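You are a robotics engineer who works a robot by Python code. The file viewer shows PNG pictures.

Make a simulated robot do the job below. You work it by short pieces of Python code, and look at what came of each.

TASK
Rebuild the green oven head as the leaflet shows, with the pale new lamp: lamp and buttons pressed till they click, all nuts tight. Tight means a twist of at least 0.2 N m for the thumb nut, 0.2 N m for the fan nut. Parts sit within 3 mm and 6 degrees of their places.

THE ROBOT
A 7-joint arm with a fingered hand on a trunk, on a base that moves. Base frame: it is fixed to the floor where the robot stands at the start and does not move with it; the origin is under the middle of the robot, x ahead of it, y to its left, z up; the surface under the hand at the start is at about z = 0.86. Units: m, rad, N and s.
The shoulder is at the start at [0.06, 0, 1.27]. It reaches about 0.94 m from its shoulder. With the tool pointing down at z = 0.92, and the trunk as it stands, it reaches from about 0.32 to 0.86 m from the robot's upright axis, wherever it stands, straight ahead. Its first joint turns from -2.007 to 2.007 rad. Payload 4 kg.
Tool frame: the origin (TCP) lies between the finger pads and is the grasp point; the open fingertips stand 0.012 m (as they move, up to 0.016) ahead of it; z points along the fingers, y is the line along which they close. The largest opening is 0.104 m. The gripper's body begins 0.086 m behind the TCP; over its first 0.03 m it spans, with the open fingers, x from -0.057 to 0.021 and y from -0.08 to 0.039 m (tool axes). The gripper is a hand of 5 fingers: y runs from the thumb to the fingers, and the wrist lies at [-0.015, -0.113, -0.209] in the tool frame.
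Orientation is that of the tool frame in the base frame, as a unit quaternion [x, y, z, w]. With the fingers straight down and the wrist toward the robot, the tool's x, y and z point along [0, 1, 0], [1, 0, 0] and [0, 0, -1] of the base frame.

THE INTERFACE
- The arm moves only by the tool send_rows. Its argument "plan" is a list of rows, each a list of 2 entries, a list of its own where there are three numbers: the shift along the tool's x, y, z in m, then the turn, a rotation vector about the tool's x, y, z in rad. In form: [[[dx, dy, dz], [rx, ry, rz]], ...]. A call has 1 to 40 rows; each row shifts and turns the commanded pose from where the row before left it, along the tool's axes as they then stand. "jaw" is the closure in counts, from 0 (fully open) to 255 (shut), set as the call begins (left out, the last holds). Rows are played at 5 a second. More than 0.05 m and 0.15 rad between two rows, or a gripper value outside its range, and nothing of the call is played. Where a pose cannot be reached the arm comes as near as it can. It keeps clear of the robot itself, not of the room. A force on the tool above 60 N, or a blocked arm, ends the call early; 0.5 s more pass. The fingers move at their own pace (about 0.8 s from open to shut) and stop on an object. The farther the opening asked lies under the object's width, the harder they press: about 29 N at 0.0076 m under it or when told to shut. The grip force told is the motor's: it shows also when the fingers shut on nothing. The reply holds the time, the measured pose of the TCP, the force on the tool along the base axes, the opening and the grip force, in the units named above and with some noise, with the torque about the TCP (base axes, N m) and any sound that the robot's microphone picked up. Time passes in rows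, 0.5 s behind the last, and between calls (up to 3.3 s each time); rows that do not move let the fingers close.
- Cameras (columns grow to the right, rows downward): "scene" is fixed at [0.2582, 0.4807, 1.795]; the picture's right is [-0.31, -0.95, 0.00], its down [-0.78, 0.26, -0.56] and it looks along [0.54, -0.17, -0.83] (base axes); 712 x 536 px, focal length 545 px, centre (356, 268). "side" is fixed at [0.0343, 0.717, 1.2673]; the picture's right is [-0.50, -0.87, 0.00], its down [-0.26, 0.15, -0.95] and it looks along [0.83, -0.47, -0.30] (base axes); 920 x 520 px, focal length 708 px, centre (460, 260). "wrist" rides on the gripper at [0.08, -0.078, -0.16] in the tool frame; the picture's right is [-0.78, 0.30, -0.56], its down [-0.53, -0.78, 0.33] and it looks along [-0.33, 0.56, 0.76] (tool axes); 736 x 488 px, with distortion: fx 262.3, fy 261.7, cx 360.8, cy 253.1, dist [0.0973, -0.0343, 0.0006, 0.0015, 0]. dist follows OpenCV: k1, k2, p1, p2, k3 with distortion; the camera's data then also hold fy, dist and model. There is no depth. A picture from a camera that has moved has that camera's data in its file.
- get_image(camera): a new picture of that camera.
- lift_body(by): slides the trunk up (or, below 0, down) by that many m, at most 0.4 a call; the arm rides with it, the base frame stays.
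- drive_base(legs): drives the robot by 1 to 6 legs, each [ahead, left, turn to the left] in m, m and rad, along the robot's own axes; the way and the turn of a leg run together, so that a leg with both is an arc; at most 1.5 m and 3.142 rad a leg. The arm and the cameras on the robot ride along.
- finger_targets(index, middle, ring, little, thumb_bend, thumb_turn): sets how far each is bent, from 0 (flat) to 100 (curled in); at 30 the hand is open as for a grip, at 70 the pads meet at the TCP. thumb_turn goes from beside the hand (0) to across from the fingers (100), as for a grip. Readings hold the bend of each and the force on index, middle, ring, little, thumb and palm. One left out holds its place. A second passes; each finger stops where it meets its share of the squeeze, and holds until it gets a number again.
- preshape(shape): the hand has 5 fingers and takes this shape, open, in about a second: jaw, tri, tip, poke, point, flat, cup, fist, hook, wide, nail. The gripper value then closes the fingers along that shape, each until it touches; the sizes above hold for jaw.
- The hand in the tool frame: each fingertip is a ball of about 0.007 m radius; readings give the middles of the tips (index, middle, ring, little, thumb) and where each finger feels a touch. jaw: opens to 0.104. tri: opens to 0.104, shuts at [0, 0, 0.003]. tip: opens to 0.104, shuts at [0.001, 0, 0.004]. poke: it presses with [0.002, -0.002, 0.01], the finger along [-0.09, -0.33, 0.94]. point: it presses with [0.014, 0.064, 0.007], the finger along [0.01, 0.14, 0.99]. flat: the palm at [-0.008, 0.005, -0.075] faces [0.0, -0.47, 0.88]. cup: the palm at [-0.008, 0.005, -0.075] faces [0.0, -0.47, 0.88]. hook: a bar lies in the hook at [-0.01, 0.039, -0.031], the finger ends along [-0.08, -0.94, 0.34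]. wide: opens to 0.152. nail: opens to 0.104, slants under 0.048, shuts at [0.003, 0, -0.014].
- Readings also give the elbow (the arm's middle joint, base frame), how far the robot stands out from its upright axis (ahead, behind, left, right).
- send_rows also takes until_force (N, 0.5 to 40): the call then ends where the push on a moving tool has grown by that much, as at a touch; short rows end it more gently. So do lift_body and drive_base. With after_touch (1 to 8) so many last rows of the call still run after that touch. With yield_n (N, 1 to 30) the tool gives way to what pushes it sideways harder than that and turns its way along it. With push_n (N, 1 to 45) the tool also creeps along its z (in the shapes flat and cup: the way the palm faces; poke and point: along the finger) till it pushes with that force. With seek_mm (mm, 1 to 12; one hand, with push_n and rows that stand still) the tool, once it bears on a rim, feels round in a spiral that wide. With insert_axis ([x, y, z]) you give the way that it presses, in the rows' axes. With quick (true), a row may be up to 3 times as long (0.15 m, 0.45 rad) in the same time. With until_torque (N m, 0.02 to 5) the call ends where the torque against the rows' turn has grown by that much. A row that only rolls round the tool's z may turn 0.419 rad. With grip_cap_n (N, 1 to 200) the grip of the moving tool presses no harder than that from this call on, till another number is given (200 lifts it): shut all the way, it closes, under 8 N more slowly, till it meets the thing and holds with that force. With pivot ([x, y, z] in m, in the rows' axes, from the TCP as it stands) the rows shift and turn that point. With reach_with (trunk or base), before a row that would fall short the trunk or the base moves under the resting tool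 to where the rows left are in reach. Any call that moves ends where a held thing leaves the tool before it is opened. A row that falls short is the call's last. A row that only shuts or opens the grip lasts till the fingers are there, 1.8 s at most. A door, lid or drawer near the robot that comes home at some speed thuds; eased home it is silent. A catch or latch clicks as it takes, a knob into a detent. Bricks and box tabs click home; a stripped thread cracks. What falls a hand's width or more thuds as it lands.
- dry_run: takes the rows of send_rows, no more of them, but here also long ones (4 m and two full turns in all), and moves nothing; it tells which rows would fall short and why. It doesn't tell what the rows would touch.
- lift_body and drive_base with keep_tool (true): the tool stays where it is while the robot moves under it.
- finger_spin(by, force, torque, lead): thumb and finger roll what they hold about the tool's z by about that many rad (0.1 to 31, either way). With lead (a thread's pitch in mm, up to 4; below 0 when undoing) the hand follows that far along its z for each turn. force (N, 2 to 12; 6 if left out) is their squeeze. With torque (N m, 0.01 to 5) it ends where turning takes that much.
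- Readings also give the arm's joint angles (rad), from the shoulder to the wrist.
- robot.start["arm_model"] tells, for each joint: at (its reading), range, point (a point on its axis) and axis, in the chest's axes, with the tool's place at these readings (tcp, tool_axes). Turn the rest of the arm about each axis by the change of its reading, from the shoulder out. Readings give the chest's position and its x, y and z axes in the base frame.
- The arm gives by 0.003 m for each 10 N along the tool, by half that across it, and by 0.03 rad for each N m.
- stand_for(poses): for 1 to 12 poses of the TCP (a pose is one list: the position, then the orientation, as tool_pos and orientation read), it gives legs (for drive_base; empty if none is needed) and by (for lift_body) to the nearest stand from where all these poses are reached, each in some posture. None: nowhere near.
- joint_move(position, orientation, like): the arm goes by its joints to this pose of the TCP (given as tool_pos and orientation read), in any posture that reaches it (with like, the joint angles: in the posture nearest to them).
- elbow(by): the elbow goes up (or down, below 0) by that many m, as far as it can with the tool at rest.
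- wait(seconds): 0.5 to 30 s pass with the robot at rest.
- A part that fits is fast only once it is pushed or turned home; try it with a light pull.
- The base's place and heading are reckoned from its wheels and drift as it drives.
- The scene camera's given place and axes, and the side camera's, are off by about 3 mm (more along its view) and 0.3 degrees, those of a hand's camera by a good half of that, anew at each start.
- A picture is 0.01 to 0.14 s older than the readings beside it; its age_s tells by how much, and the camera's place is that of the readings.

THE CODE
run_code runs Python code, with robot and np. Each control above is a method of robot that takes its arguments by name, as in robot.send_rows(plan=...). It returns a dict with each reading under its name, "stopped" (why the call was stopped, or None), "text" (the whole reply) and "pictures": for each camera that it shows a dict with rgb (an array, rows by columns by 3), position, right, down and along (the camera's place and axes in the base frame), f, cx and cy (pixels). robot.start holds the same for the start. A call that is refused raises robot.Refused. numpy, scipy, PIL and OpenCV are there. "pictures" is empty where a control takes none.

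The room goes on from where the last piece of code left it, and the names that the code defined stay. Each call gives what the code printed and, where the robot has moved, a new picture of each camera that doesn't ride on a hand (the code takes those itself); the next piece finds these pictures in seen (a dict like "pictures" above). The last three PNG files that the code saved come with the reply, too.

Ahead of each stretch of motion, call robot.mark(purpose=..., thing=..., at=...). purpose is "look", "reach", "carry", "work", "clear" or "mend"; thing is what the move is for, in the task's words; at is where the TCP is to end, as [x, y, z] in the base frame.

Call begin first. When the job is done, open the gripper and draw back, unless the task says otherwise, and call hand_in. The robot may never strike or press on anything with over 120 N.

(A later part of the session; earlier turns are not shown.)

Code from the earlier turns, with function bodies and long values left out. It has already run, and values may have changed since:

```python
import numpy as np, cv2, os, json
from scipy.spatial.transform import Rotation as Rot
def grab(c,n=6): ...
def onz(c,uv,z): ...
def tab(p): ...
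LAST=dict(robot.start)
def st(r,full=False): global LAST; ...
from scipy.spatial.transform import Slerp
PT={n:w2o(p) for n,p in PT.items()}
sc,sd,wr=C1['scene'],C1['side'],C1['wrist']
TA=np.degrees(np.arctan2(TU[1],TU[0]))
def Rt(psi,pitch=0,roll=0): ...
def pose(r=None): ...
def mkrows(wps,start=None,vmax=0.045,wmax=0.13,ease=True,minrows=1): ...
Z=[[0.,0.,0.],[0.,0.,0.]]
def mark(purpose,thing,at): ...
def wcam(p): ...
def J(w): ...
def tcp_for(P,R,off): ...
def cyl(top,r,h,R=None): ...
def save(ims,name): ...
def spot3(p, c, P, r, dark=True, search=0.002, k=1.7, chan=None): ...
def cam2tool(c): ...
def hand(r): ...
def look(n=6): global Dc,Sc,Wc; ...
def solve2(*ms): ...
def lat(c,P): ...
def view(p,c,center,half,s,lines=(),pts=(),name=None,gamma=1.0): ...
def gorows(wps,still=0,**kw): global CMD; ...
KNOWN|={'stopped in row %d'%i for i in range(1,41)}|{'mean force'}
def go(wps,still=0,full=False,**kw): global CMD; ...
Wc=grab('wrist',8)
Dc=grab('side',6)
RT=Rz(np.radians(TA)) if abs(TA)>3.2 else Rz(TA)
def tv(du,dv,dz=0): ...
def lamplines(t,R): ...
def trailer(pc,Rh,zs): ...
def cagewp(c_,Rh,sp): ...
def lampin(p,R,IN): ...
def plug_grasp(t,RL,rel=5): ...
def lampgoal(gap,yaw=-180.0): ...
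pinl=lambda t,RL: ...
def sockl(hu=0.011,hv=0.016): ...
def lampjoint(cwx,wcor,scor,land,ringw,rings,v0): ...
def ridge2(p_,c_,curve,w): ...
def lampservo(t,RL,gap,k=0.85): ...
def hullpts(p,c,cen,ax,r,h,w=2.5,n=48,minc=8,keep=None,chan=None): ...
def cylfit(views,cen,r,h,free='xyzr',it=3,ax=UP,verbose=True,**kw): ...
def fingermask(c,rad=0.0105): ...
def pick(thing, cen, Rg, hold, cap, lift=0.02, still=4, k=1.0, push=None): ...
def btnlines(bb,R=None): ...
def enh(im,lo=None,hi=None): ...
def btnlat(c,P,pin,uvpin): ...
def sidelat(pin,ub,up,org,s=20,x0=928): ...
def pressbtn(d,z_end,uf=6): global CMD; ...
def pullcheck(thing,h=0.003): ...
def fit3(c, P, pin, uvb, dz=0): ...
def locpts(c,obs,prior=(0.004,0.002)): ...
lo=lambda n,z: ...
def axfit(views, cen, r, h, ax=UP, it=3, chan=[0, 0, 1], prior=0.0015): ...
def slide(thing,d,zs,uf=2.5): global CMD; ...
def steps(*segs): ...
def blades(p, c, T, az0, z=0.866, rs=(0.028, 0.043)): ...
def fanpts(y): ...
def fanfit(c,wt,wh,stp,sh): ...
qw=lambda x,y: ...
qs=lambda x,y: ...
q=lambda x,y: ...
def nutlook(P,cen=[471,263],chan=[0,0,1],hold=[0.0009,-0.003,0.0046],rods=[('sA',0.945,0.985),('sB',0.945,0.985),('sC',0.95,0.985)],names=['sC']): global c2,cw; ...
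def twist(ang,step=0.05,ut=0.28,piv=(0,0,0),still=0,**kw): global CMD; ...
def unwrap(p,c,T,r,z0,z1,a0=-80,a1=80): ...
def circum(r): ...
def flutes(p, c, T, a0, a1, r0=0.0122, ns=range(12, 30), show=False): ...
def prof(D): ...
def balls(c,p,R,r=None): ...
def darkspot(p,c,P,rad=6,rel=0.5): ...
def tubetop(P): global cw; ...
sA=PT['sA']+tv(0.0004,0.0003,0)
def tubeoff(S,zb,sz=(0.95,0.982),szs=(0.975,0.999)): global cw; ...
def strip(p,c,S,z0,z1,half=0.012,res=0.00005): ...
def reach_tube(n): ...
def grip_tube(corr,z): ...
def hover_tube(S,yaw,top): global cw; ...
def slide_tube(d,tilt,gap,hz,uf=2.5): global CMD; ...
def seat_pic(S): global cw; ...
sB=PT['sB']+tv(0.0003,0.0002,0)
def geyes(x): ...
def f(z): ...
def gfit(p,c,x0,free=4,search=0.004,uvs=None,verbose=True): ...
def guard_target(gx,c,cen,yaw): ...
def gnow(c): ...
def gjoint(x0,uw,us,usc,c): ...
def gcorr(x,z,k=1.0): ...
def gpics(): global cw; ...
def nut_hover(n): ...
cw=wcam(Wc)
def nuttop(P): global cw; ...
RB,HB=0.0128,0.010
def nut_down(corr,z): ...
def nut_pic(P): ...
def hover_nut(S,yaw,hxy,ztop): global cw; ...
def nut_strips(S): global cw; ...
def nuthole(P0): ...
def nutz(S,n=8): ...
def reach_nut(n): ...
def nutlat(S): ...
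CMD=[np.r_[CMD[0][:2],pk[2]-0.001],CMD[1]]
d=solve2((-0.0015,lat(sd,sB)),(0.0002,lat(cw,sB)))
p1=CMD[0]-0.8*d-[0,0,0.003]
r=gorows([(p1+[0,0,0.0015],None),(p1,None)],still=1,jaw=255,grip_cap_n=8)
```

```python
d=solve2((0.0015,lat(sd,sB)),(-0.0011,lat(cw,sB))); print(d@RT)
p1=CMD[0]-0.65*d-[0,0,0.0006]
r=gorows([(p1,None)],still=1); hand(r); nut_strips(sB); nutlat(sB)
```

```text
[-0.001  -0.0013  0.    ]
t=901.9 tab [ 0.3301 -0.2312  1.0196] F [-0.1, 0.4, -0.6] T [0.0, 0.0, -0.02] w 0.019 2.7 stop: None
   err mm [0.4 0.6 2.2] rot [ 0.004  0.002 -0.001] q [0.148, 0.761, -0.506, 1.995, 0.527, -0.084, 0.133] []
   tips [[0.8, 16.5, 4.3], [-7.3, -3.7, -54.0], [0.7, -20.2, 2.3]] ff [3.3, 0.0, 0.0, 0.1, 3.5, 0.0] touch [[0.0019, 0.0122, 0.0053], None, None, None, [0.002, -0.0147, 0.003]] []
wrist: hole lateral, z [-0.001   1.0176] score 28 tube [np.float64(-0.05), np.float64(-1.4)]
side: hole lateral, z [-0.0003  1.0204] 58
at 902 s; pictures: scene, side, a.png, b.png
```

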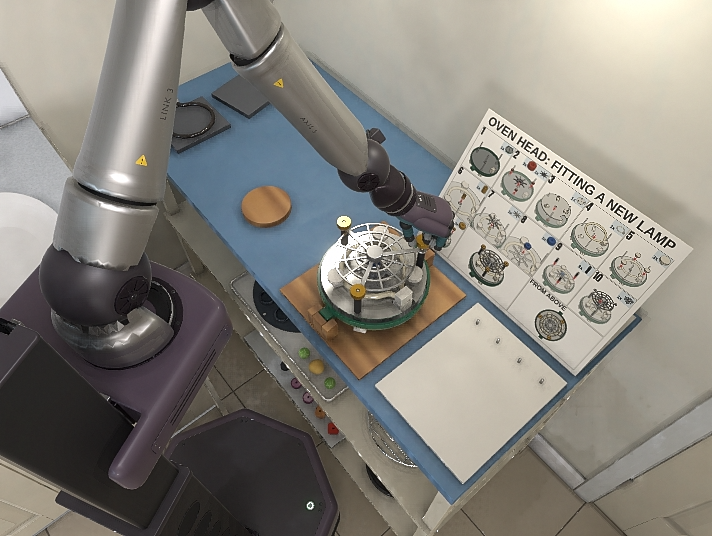

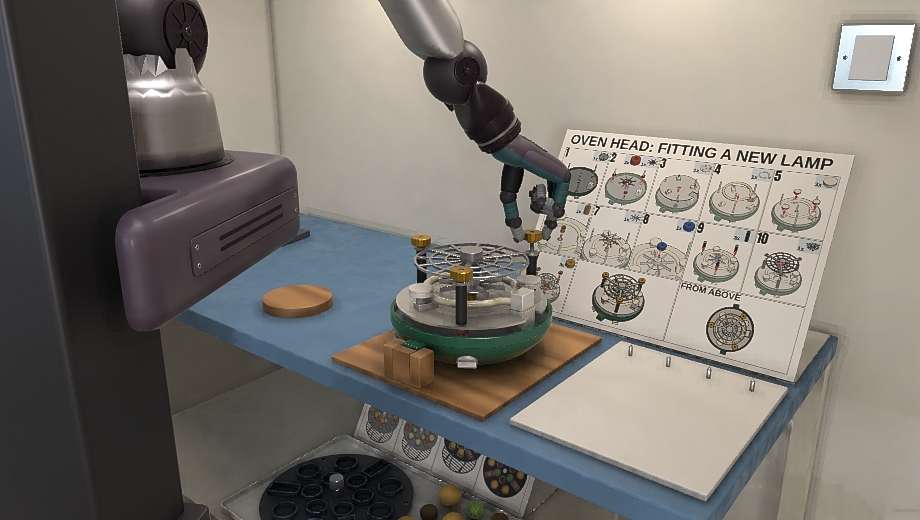

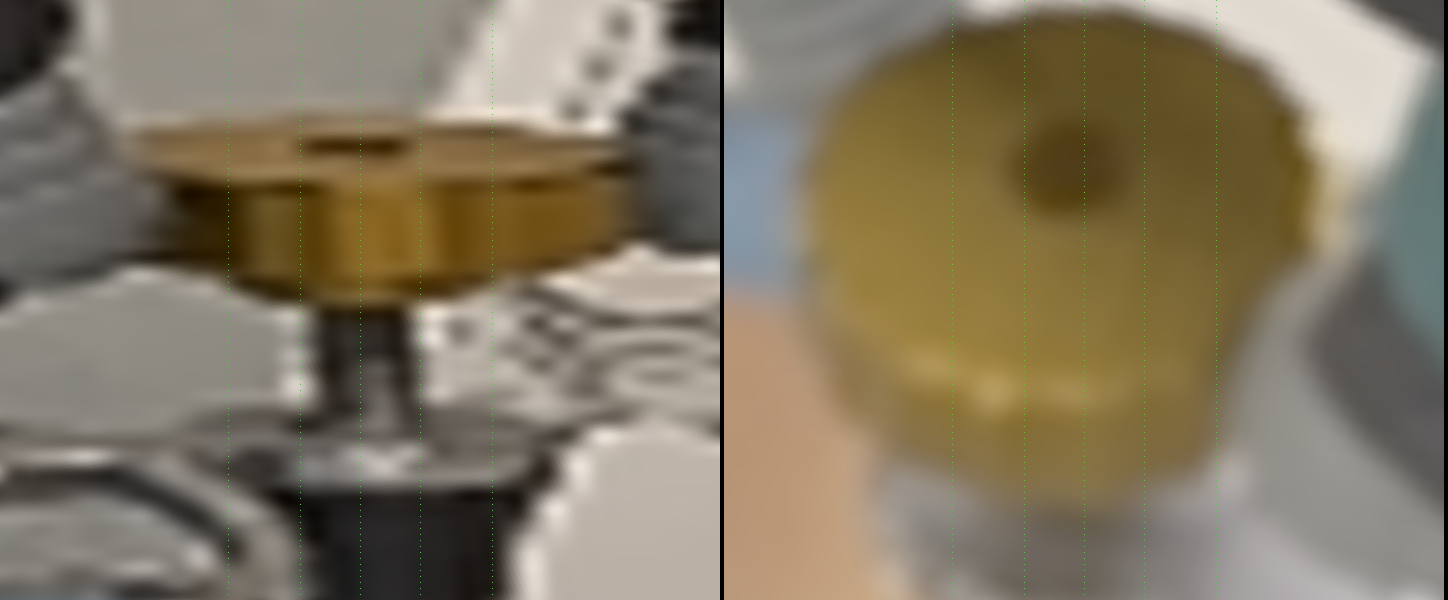

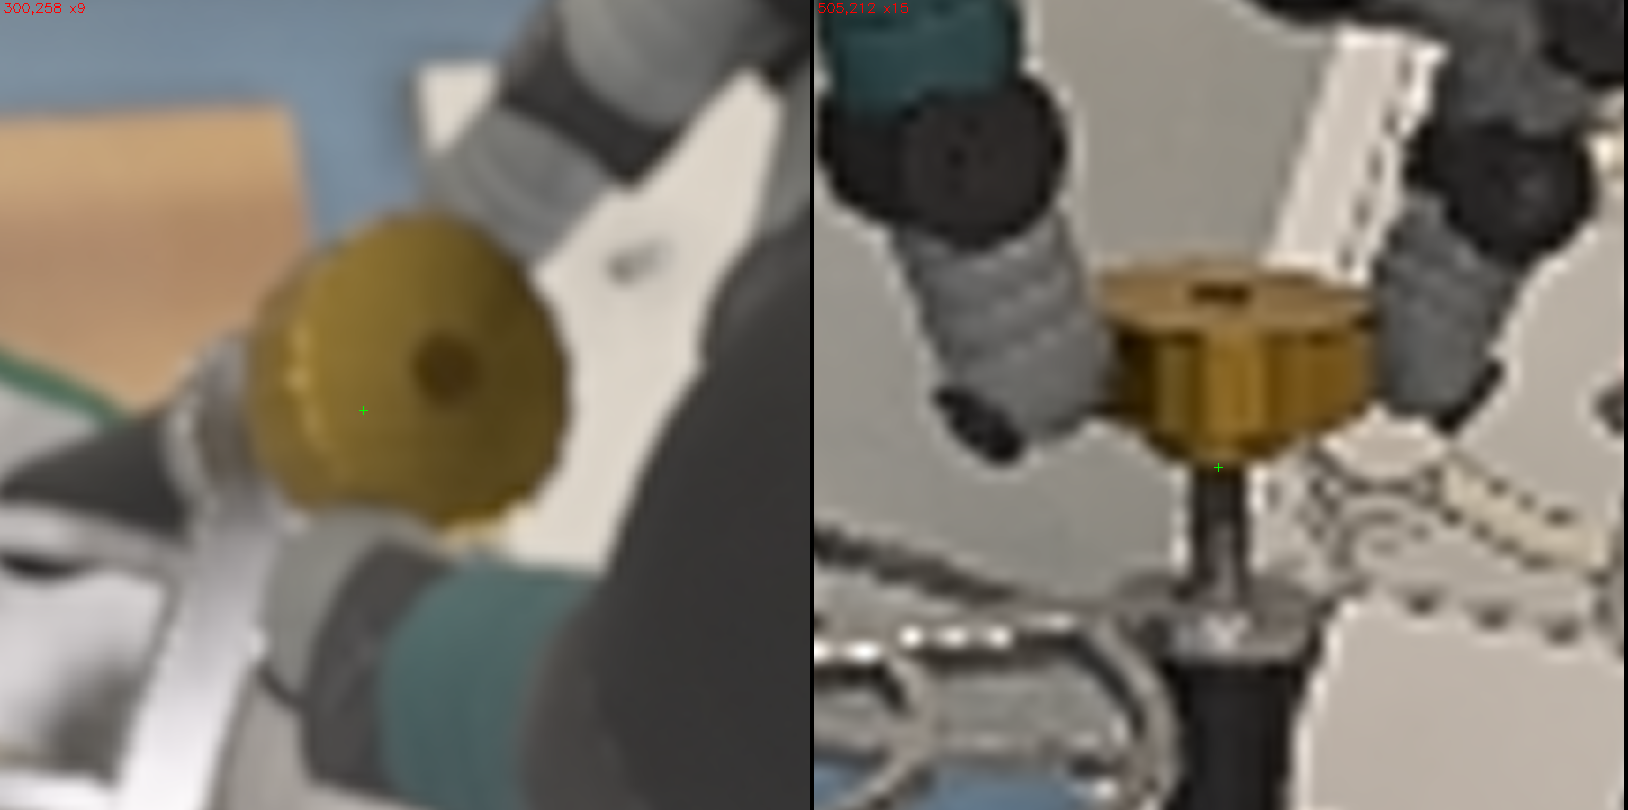

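```python
z0=pose()[0][2]
r=slide('thumb nut',np.zeros(3),steps((0.008,0.0012),(0.0125,0.0008)),uf=2.1); print('went',z0-pose()[0][2]); nut_strips(sB); nutlat(sB)
```

```text
t=905.0 tab [ 0.3297 -0.2327  1.0091] F [-0.4, -0.4, 0.4] T [0.04, -0.01, -0.02] w 0.0183 4.3 stop: stopped in row 13: the force on the tool changed by as much as was asked; the commanded pose now lies on the row's line, as far along as the tool got
   err mm [ 0.6 -0.9  4.2] rot [ 0.004  0.002 -0.001] q [0.169, 0.782, -0.48, 1.991, 0.524, -0.11, 0.138] []
   tips [[-0.2, 16.8, 3.5], [-7.9, -3.4, -56.1], [0.7, -20.2, 2.3]] ff [4.4, 0.0, 0.0, 0.0, 4.1, 0.1] touch [[0.0016, 0.0123, 0.0046], None, None, None, [0.0025, -0.0138, 0.003]] []
went 0.010499999999999954
wrist: hole lateral, z [-0.0018  1.01  ] score 29 tube [np.float64(-1.0), np.float64(-2.05)]
side: hole lateral, z [0.0001 1.0105] 46
at 905 s; pictures: scene, side, a.png, b.png
```

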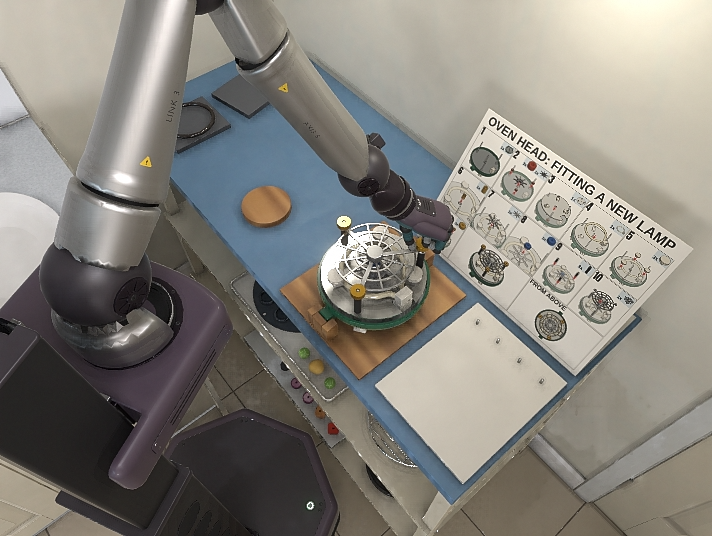

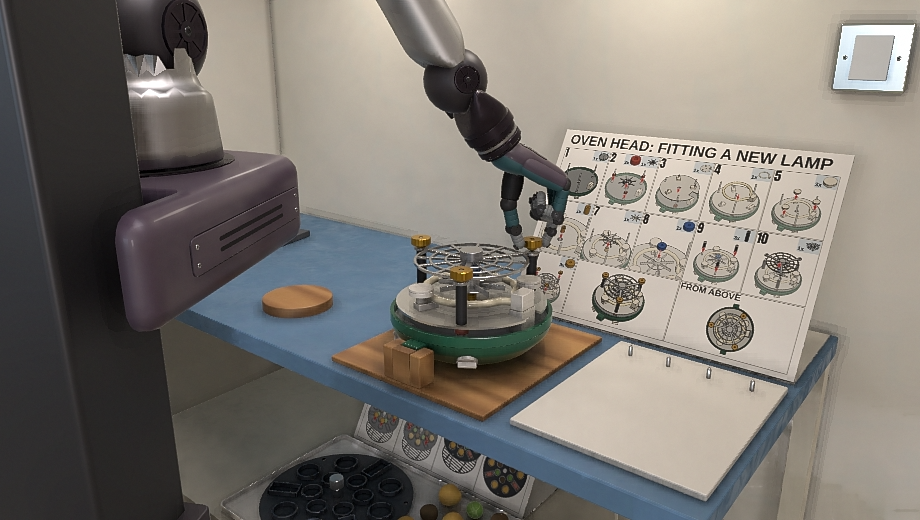

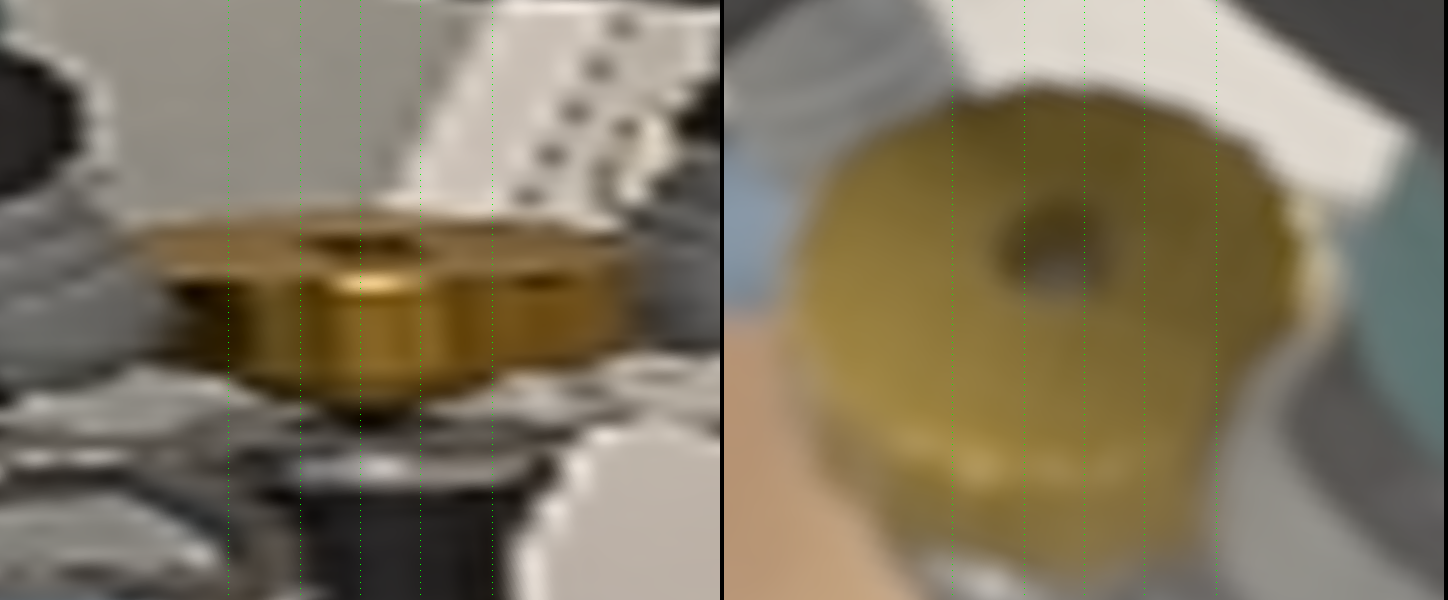

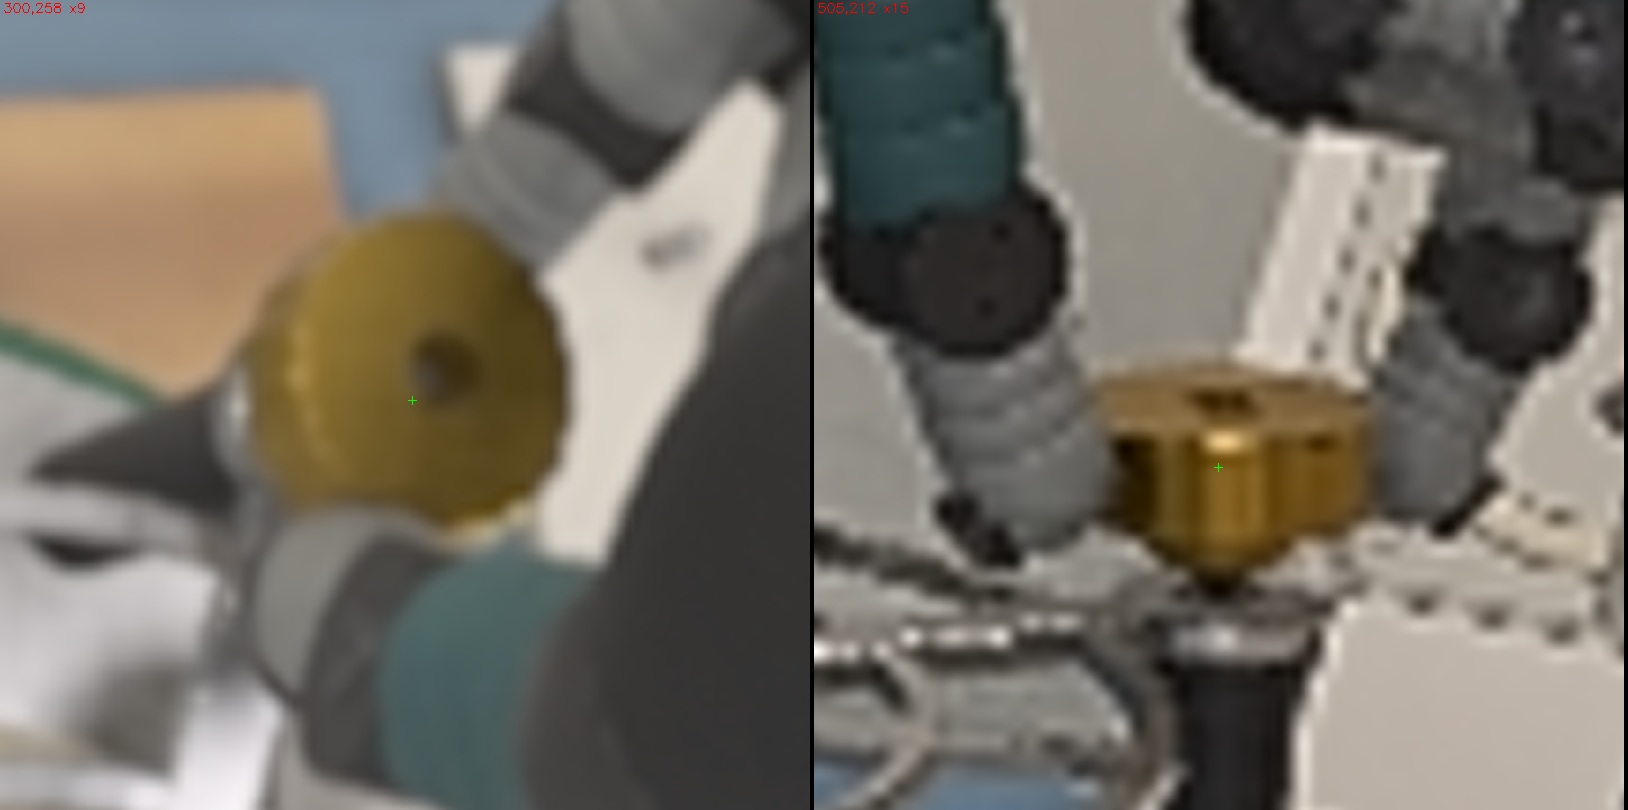

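```python
mark('work','thumb nut',sB*[1,1,0]+[0,0,1.006])
r=st(robot.finger_spin(by=23,force=9,lead=0.9,torque=0.07)); hand(r); print(r['text'][-120:])
nut_strips(sB); nutlat(sB)
```

```text
t=962.4 tab [ 0.3297 -0.2323  1.0061] F [-0.1, 0.0, -0.9] T [-0.01, -0.02, -0.03] w 0.0303 0.0 stop: the twist at the wrist rose to the torque asked for
   tips [[-0.3, 20.7, 4.0], [-8.0, -2.9, -46.9], [0.2, -24.8, 3.1]] ff [0.1, 0.0, 0.0, 0.1, 0.0, 0.1] touch None [('fingers rolled', 21.031), ('strokes', 29)]
 [0.0011, -0.0009, 1.0]]
fingers rolled: 21.031
strokes: 29
stopped: the twist at the wrist rose to the torque asked for
wrist: hole lateral, z [0.0008 1.0109] score 8 tube [np.float64(-0.6), np.float64(-1.6)]
side: hole lateral, z [0.0004 1.0065] 55
at 962 s; pictures: scene, side, a.png, b.png
```

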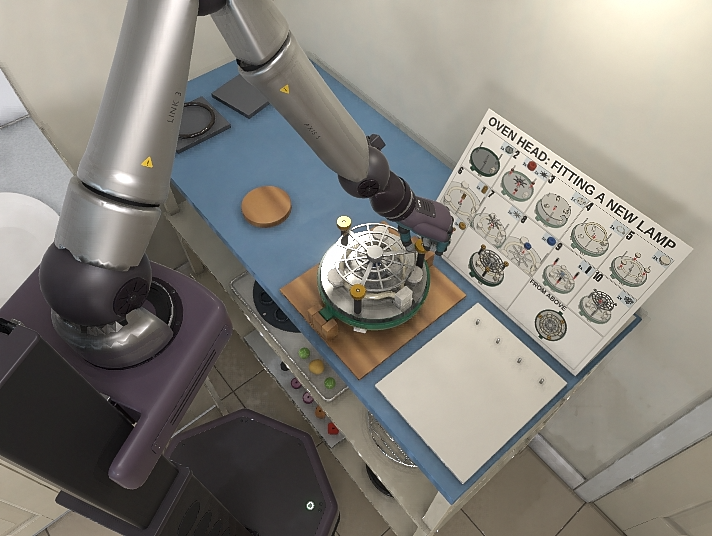

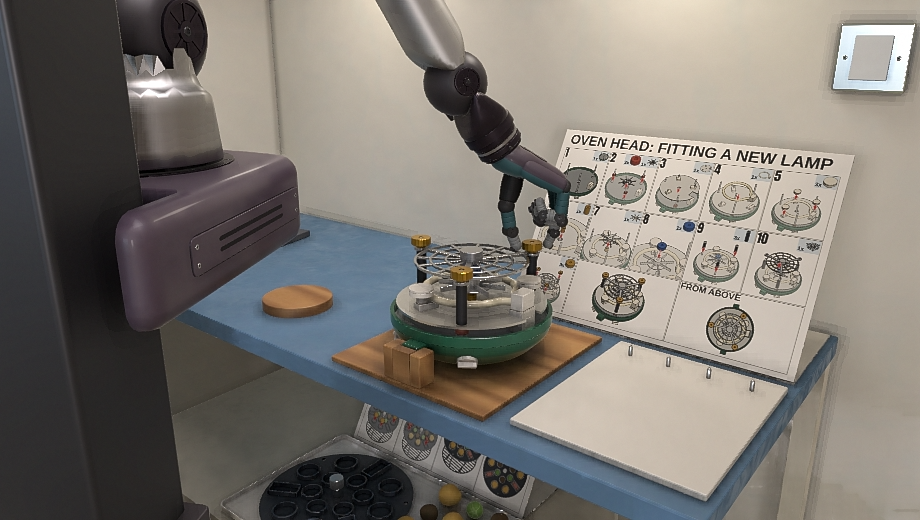

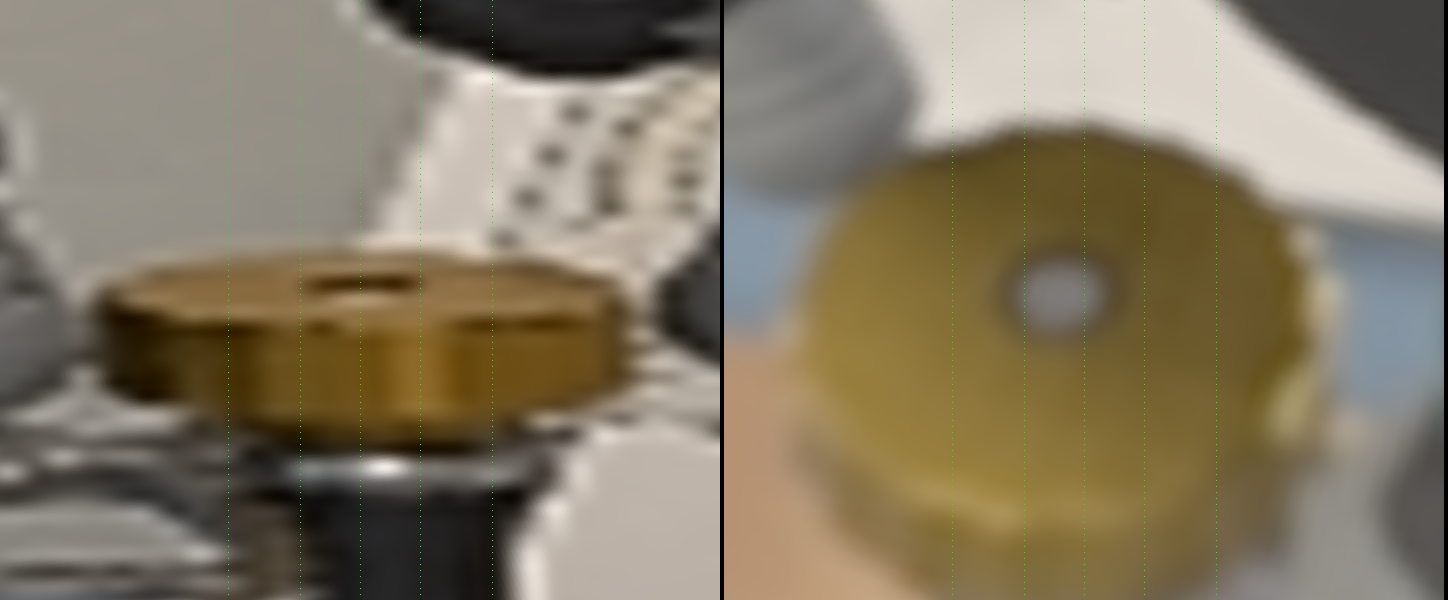

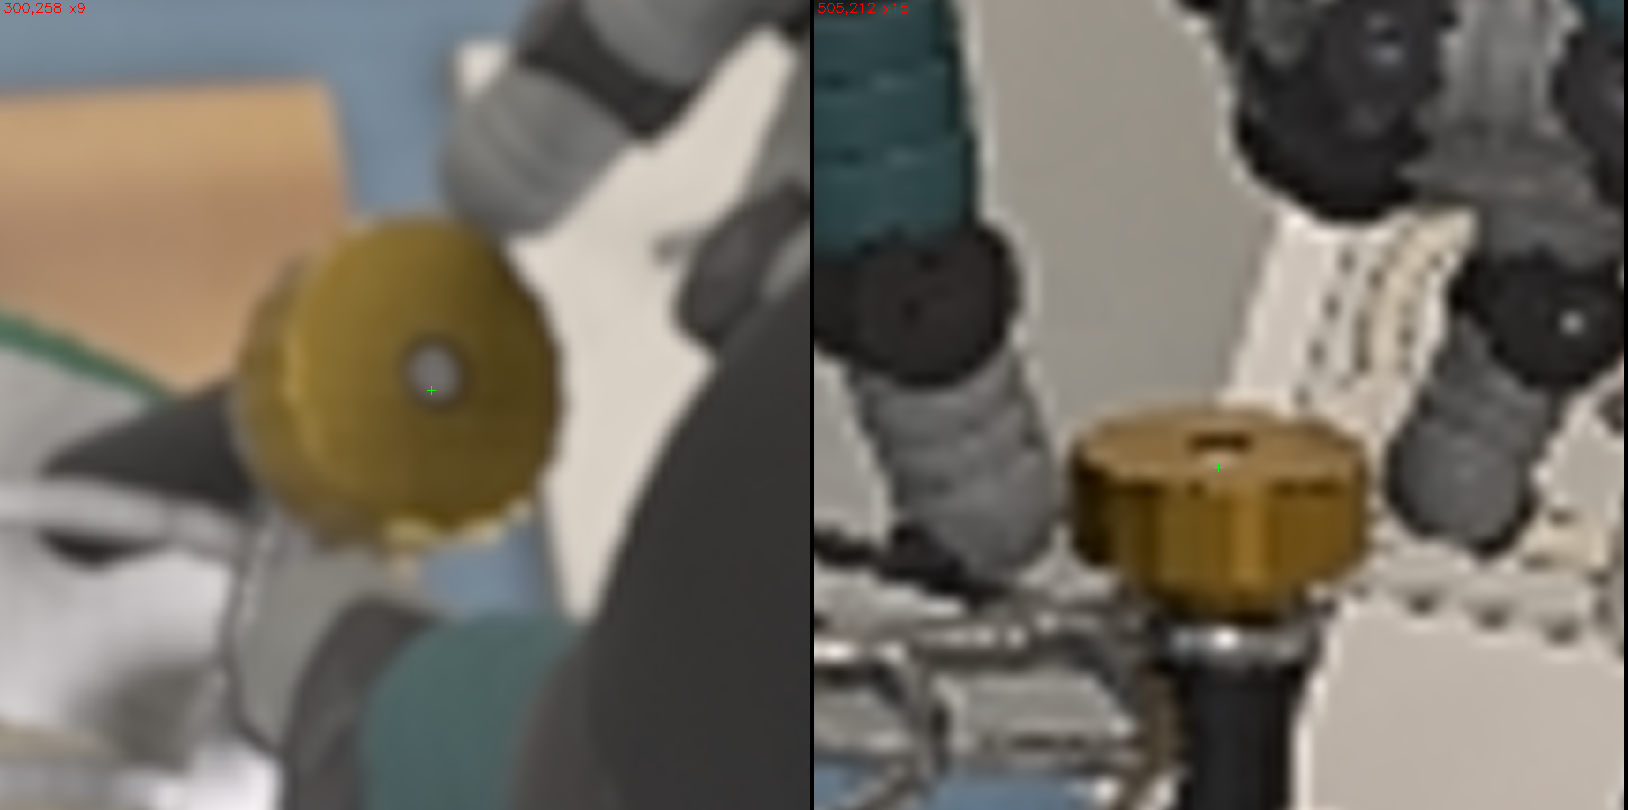

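```python
pk,Rk=pose(); CMD=[np.r_[CMD[0][:2],pk[2]-0.002],CMD[1]]
off=CMD[0]-pk; print(np.round(off*1e3,1))
NB=sB+tv(-0.0002,-0.0004,0); NB[2]=1.006
DB0=grab('side',10)
Rs=Rt(-112); g=tcp_for(NB,Rs,[-0.0005,0.0005,0])+[0,0,-0.002]
# is the twist's whole way in reach?
rows,_=mkrows([(g,Rs),(g,Rt(-150)),(g,Rt(-185))]); print(robot.dry_run(plan=rows)['text'][:200])
mark('reach','thumb nut',g+[0,0,0.002])
r=go([(g+[0,0,0.008],Rs,0.006)],ease=False)
r=st(robot.preshape(shape='tri'))
r=gorows([(g+[0,0,0.008],None),(g+[0,0,0.008],None),(g+[0,0,0.006],None),(g+[0,0,0.003],None),(g+[0,0,0.0005],None)],jaw=J(0.036)); hand(r)
def nutpos(N):
    global cw
    look(6); cw=wcam(Wc); pc_,Rc_=cam2tool(cw); pk,Rk=pose()
    uv,s=spot3(Wc,cw,N-[0,0,0.0008],0.0022,dark=False,search=0.005,chan=[-0.5,0,1]); Tw=onz(cw,uv,N[2]-0.0008)
    a=Rc_.T@(Tw-pc_)-[0.001,0.0006,0.0008]; b=Rk.T@(N-pk)
    print('   nut in tool: cam',np.round(a*1e3,1),'score',round(s),' kin',np.round(b*1e3,1))
    save([view(Wc,cw,Tw,45,9,lines=cyl(Tw+[0,0,0.0008],RB,HB)[:1]+balls(cw,pc_,Rc_),pts=[Tw]),view(Dc,sd,N,30,13.5,lines=cyl(N,RB,HB)[:1]+balls(sd,pk,Rk))],'a.png')
    return a,b
nutpos(NB)
```

```text
[-0.4  0.6 -2. ]
every row is in reach
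fingertips at the last pose, as now bent (base frame): [[0.765, 0.174, 1.002], [0.786, 0.189, 1.053], [0.784, 0.206, 1.062], [0.783, 0.218, 1.068], [0.81, 0.188, 1.003]]
t=963.4 tab [ 0.3321 -0.2332  1.0139] F [0.2, -0.3, 0.4] T [-0.01, 0.0, 0.02] w 0.0308 0.0 stop: None
   rows 2 err mm [ 1.4 -1.2  1.9] rot [ 0.002 -0.     0.004] q [0.457, 0.705, -0.208, 2.012, 0.246, -0.192, 0.047] []
t=964.3 tab [ 0.3318 -0.2328  1.0138] F [0.1, 0.1, 0.2] T [0.04, -0.05, -0.01] w 0.0928 0.0 stop: None
t=967.0 tab [ 0.3308 -0.2312  1.0046] F [-0.5, 0.0, 0.5] T [-0.02, 0.03, 0.03] w 0.0364 0.1 stop: None
   err mm [-0.6  0.2  0.1] rot [ 0.004 -0.002  0.002] q [0.469, 0.726, -0.194, 2.014, 0.243, -0.213, 0.052] []
   tips [[9.0, 25.8, 3.9], [-9.1, 24.4, 4.4], [0.8, -25.4, 3.4]] ff [0.0, 0.0, 0.1, 0.1, 0.0, 0.0] touch None []
   nut in tool: cam [-0.1 -0.9 -0.2] score 20  kin [ 0.1  0.7 -1.4]
at 967 s; pictures: scene, side, a.png
```

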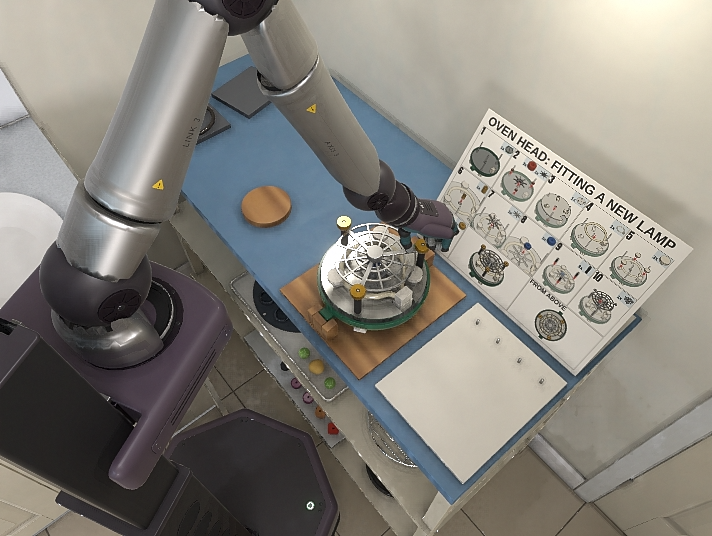

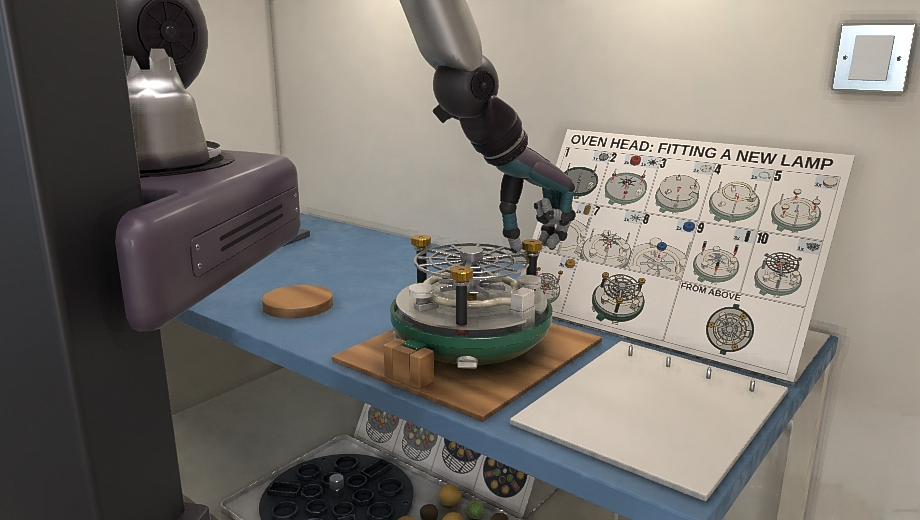

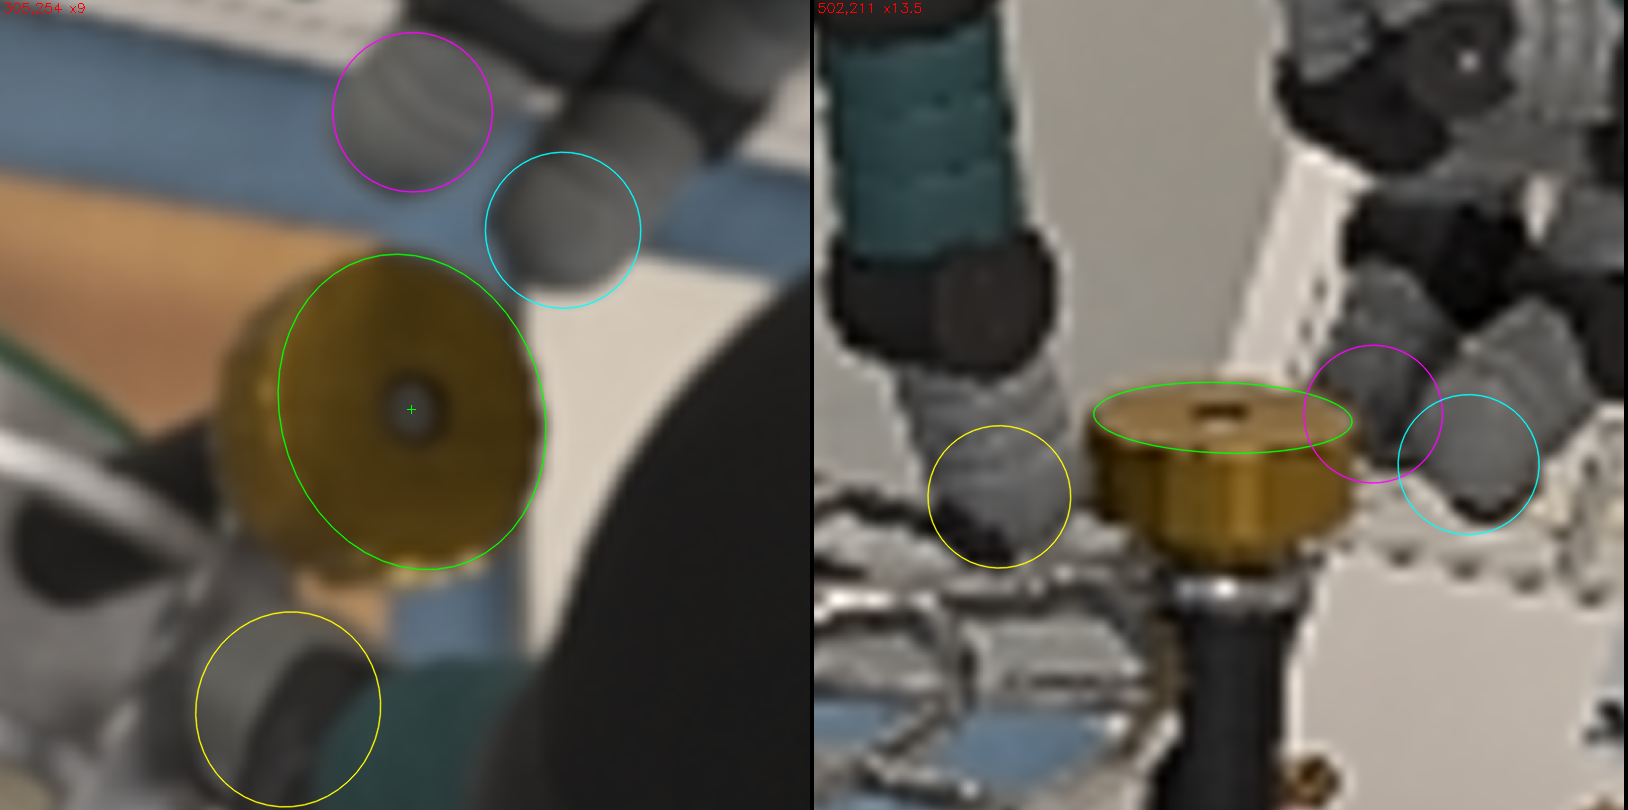

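```python
def tstate(r):
    p,R=pose(r); c=circum(r); F=R.T@np.array(r['ft_force']); Tq=R.T@np.array(r['wrist_torque'])
    tz=-(Tq[2]-(c[0]*F[1]-c[1]*F[0])); t=np.array(r['fingertips'])[[0,1,4]]
    phi=np.degrees([np.arctan2(t[0,0]-c[0],t[0,1]-c[1]),np.arctan2(t[1,0]-c[0],t[1,1]-c[1]),np.arctan2(t[2,0]-c[0],c[1]-t[2,1])])
    ff=np.array(r['finger forces'])[[0,1,4]]
    print('t=%.1f yaw %.0f torque %.3f'%(r['time'],np.degrees(np.arctan2(R[1,1],R[0,1]))-TA,tz),'F tool',np.round(F,1),'nut',np.round(c*1e3,1),'tips x',np.round(t[:,0]*1e3,1),'z',np.round(t[:,2]*1e3,1),'phi',np.round(phi),'ff',ff,'tcp',np.round(tab(p),4),r['stopped'] or '',[(k,v) for k,v in r.items() if k not in KNOWN])
    return tz,c,F,phi,ff
def tseg(dx,c,ang=0.24,n=3):
    global CMD,LAST
    piv=np.array([c[0],c[1],0]); rows=[[[float(dx/n),0,0],[0,0,ang/n]]]*n
    r=robot.send_rows(plan=rows,pivot=[float(x) for x in piv]); LAST=r
    q=CMD[0]+CMD[1]@piv; R=CMD[1]
    for d,w in rows: q=q+R@np.array(d); R=R@Rot.from_rotvec(w).as_matrix()
    CMD=[q-R@piv,R]; return r
def tighten(cap=20,nseg=4,goal=0.25,e=0.001,close=True):
    global LAST
    if close:
        LAST=robot.send_rows(plan=[Z]*3,jaw=255,grip_cap_n=cap)
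    tz,c,F,phi,ff=tstate(LAST); hist=[]
    for i in range(nseg):
        dx=np.clip(0.8*(c[0]+e)-(0.0006 if i<2 else 0),-0.0025,0.0015)
        if F[0]>10: dx=max(dx,0)
        r=tseg(dx,c); tz,c,F,phi,ff=tstate(r); hist.append(tz)
        if tz>=goal or ff.min()<2 or abs(phi[2])>36 or r['stopped']: break
    return hist
mark('work','thumb nut',pose()[0])
h=tighten(cap=20,nseg=4)
```

```text
t=968.6 yaw -112 torque -0.061 F tool [ 0.6 -1.3  0.5] nut [0.5 0.2] tips x [ 9.5 -9.1  1.4] z [3.8 4.3 3.4] phi [ 30. -33.   3.] ff [ 8.6 10.2 18.4] tcp [ 0.3313 -0.231   1.0044]  []
t=969.7 yaw -126 torque 0.119 F tool [ 2.6 -0.2  0.9] nut [-1.9  0.7] tips x [ 9.2 -7.3 -3.3] z [3.6 4.7 3. ] phi [ 39. -18.  -5.] ff [ 8.3 10.5 17.1] tcp [ 0.3329 -0.233   1.0066]  []
t=970.8 yaw -139 torque 0.236 F tool [ 3.5 -1.9 -0.1] nut [-3.6  0.4] tips x [ 8.  -7.3 -1.1] z [3.5 4.7 3.6] phi [ 42. -12.   8.] ff [ 9.2 11.7 18. ] tcp [ 0.332  -0.2335  1.0064]  []
t=971.9 yaw -152 torque 0.243 F tool [ 4.7 -2.4  0.5] nut [-1.9  0.2] tips x [10.2 -9.3  0.5] z [3.5 3.2 3.4] phi [ 44. -25.   8.] ff [14.5  9.5 18.8] tcp [ 0.3323 -0.2328  1.0064]  []
t=972.8 yaw -166 torque 0.336 F tool [ 6.8 -3.4 -0.3] nut [-1.9  0.1] tips x [10.2 -9.3 -1.3] z [3.5 3.2 2.4] phi [ 43. -25.   2.] ff [15.8 10.9 20.2] tcp [ 0.3321 -0.2329  1.0066]  []
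at 973 s; pictures: scene, side
```

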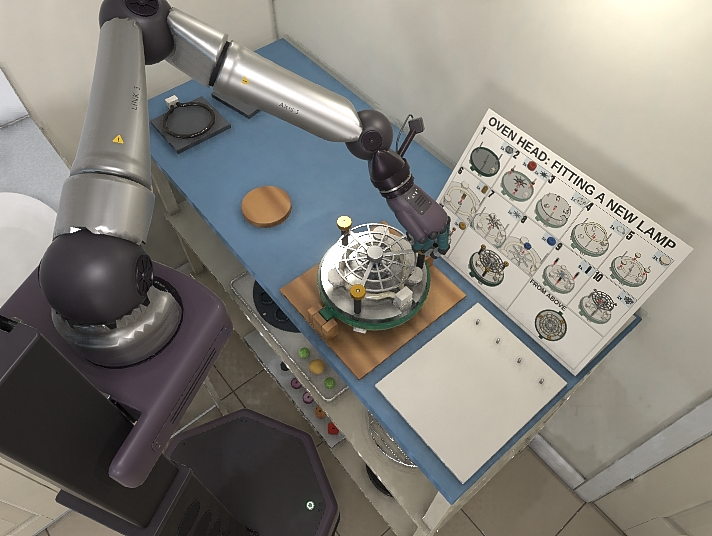

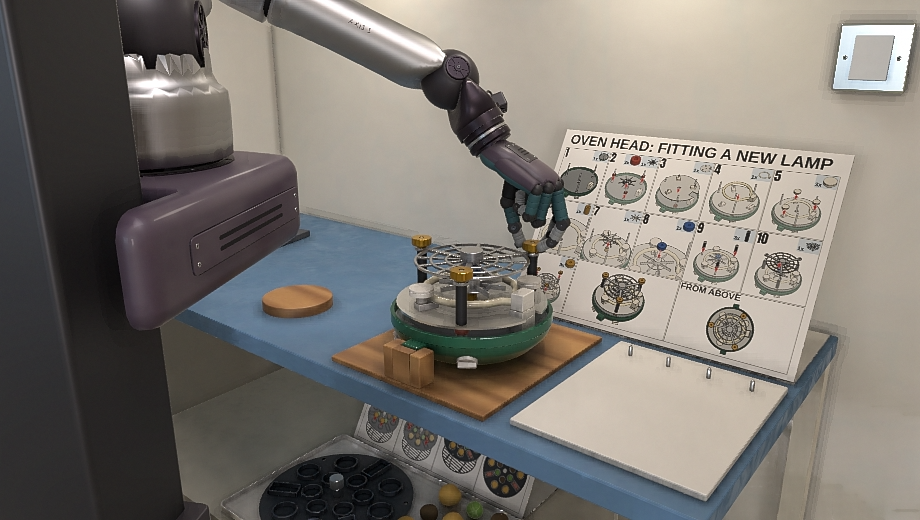

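```python
def goto_nut(N,yaw,zc=-0.0008):
    global CMD
    p0=CMD[0].copy(); up=p0*[1,1,0]+[0,0,1.026]
    mark('clear','thumb nut',up)
    rows,end=mkrows([(p0+[0,0,0.008],None,0.008),(up,None,0.02)],ease=False)
    Rs=Rt(yaw); g=tcp_for(N,Rs,[-0.0005,0.0,0])+[0,0,zc]
    r=st(robot.send_rows(plan=[Z]*2+rows,jaw=J(0.038))); CMD=list(end)
    wp=[((up+g)/2*[1,1,0]+[0,0,1.032],Slerp([0,1],Rot.from_matrix([CMD[1],Rs]))(0.55).as_matrix()),(g+[0,0,0.022],Rs),(g+[0,0,0.006],Rs,0.008),(g,Rs,0.003)]
    t=robot.dry_run(plan=mkrows(wp+[(g,Rt(yaw-58))],vmax=0.03)[0])['text']
    if not t.startswith('every row is in reach'): print(t); return
    mark('reach','thumb nut',g)
    r=go(wp[:2],vmax=0.03); r=go(wp[2:],ease=False,until_force=4); hand(r)
    return nutpos(N)
NA=sA+tv(-0.0001,-0.0001,0); NA[2]=1.0056
goto_nut(NA,-112)
DB1=Dc
save([enh(view(D,sd,NB-[0,0,0.005],16,16)) for D in [DB0,DB1]],'b.png')
```

```text
t=975.9 tab [ 0.3284 -0.2304  1.0269] F [-0.6, 0.6, -0.4] T [0.01, 0.02, 0.03] w 0.0387 0.1 stop: None
t=978.3 tab [ 0.4645 -0.1572  1.0281] F [0.5, -0.6, 0.7] T [0.0, -0.01, -0.04] w 0.0387 0.1 stop: None
   rows 9 err mm [ 0.5 -0.3  1.3] rot [-0.004  0.004  0.   ] q [-0.316, 0.661, -0.599, 2.241, 0.555, -0.176, 0.22] []
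t=979.8 tab [ 0.4648 -0.1559  1.0065] F [-0.3, -0.2, -0.4] T [0.01, 0.0, 0.01] w 0.0387 0.1 stop: None
   rows 4 err mm [0.3 1.  1.7] rot [-0.002  0.004 -0.002] q [-0.246, 0.717, -0.513, 2.232, 0.532, -0.244, 0.255] []
   tips [[8.8, 25.7, 4.4], [-9.2, 26.1, 4.3], [-0.6, -26.6, 2.5]] ff [0.0, 0.2, 0.1, 0.0, 0.0, 0.0] touch None []
   nut in tool: cam [-1.3 -0.9 -0. ] score 29  kin [-0.8  1.   0.9]
at 980 s; pictures: scene, side, a.png, b.png
```

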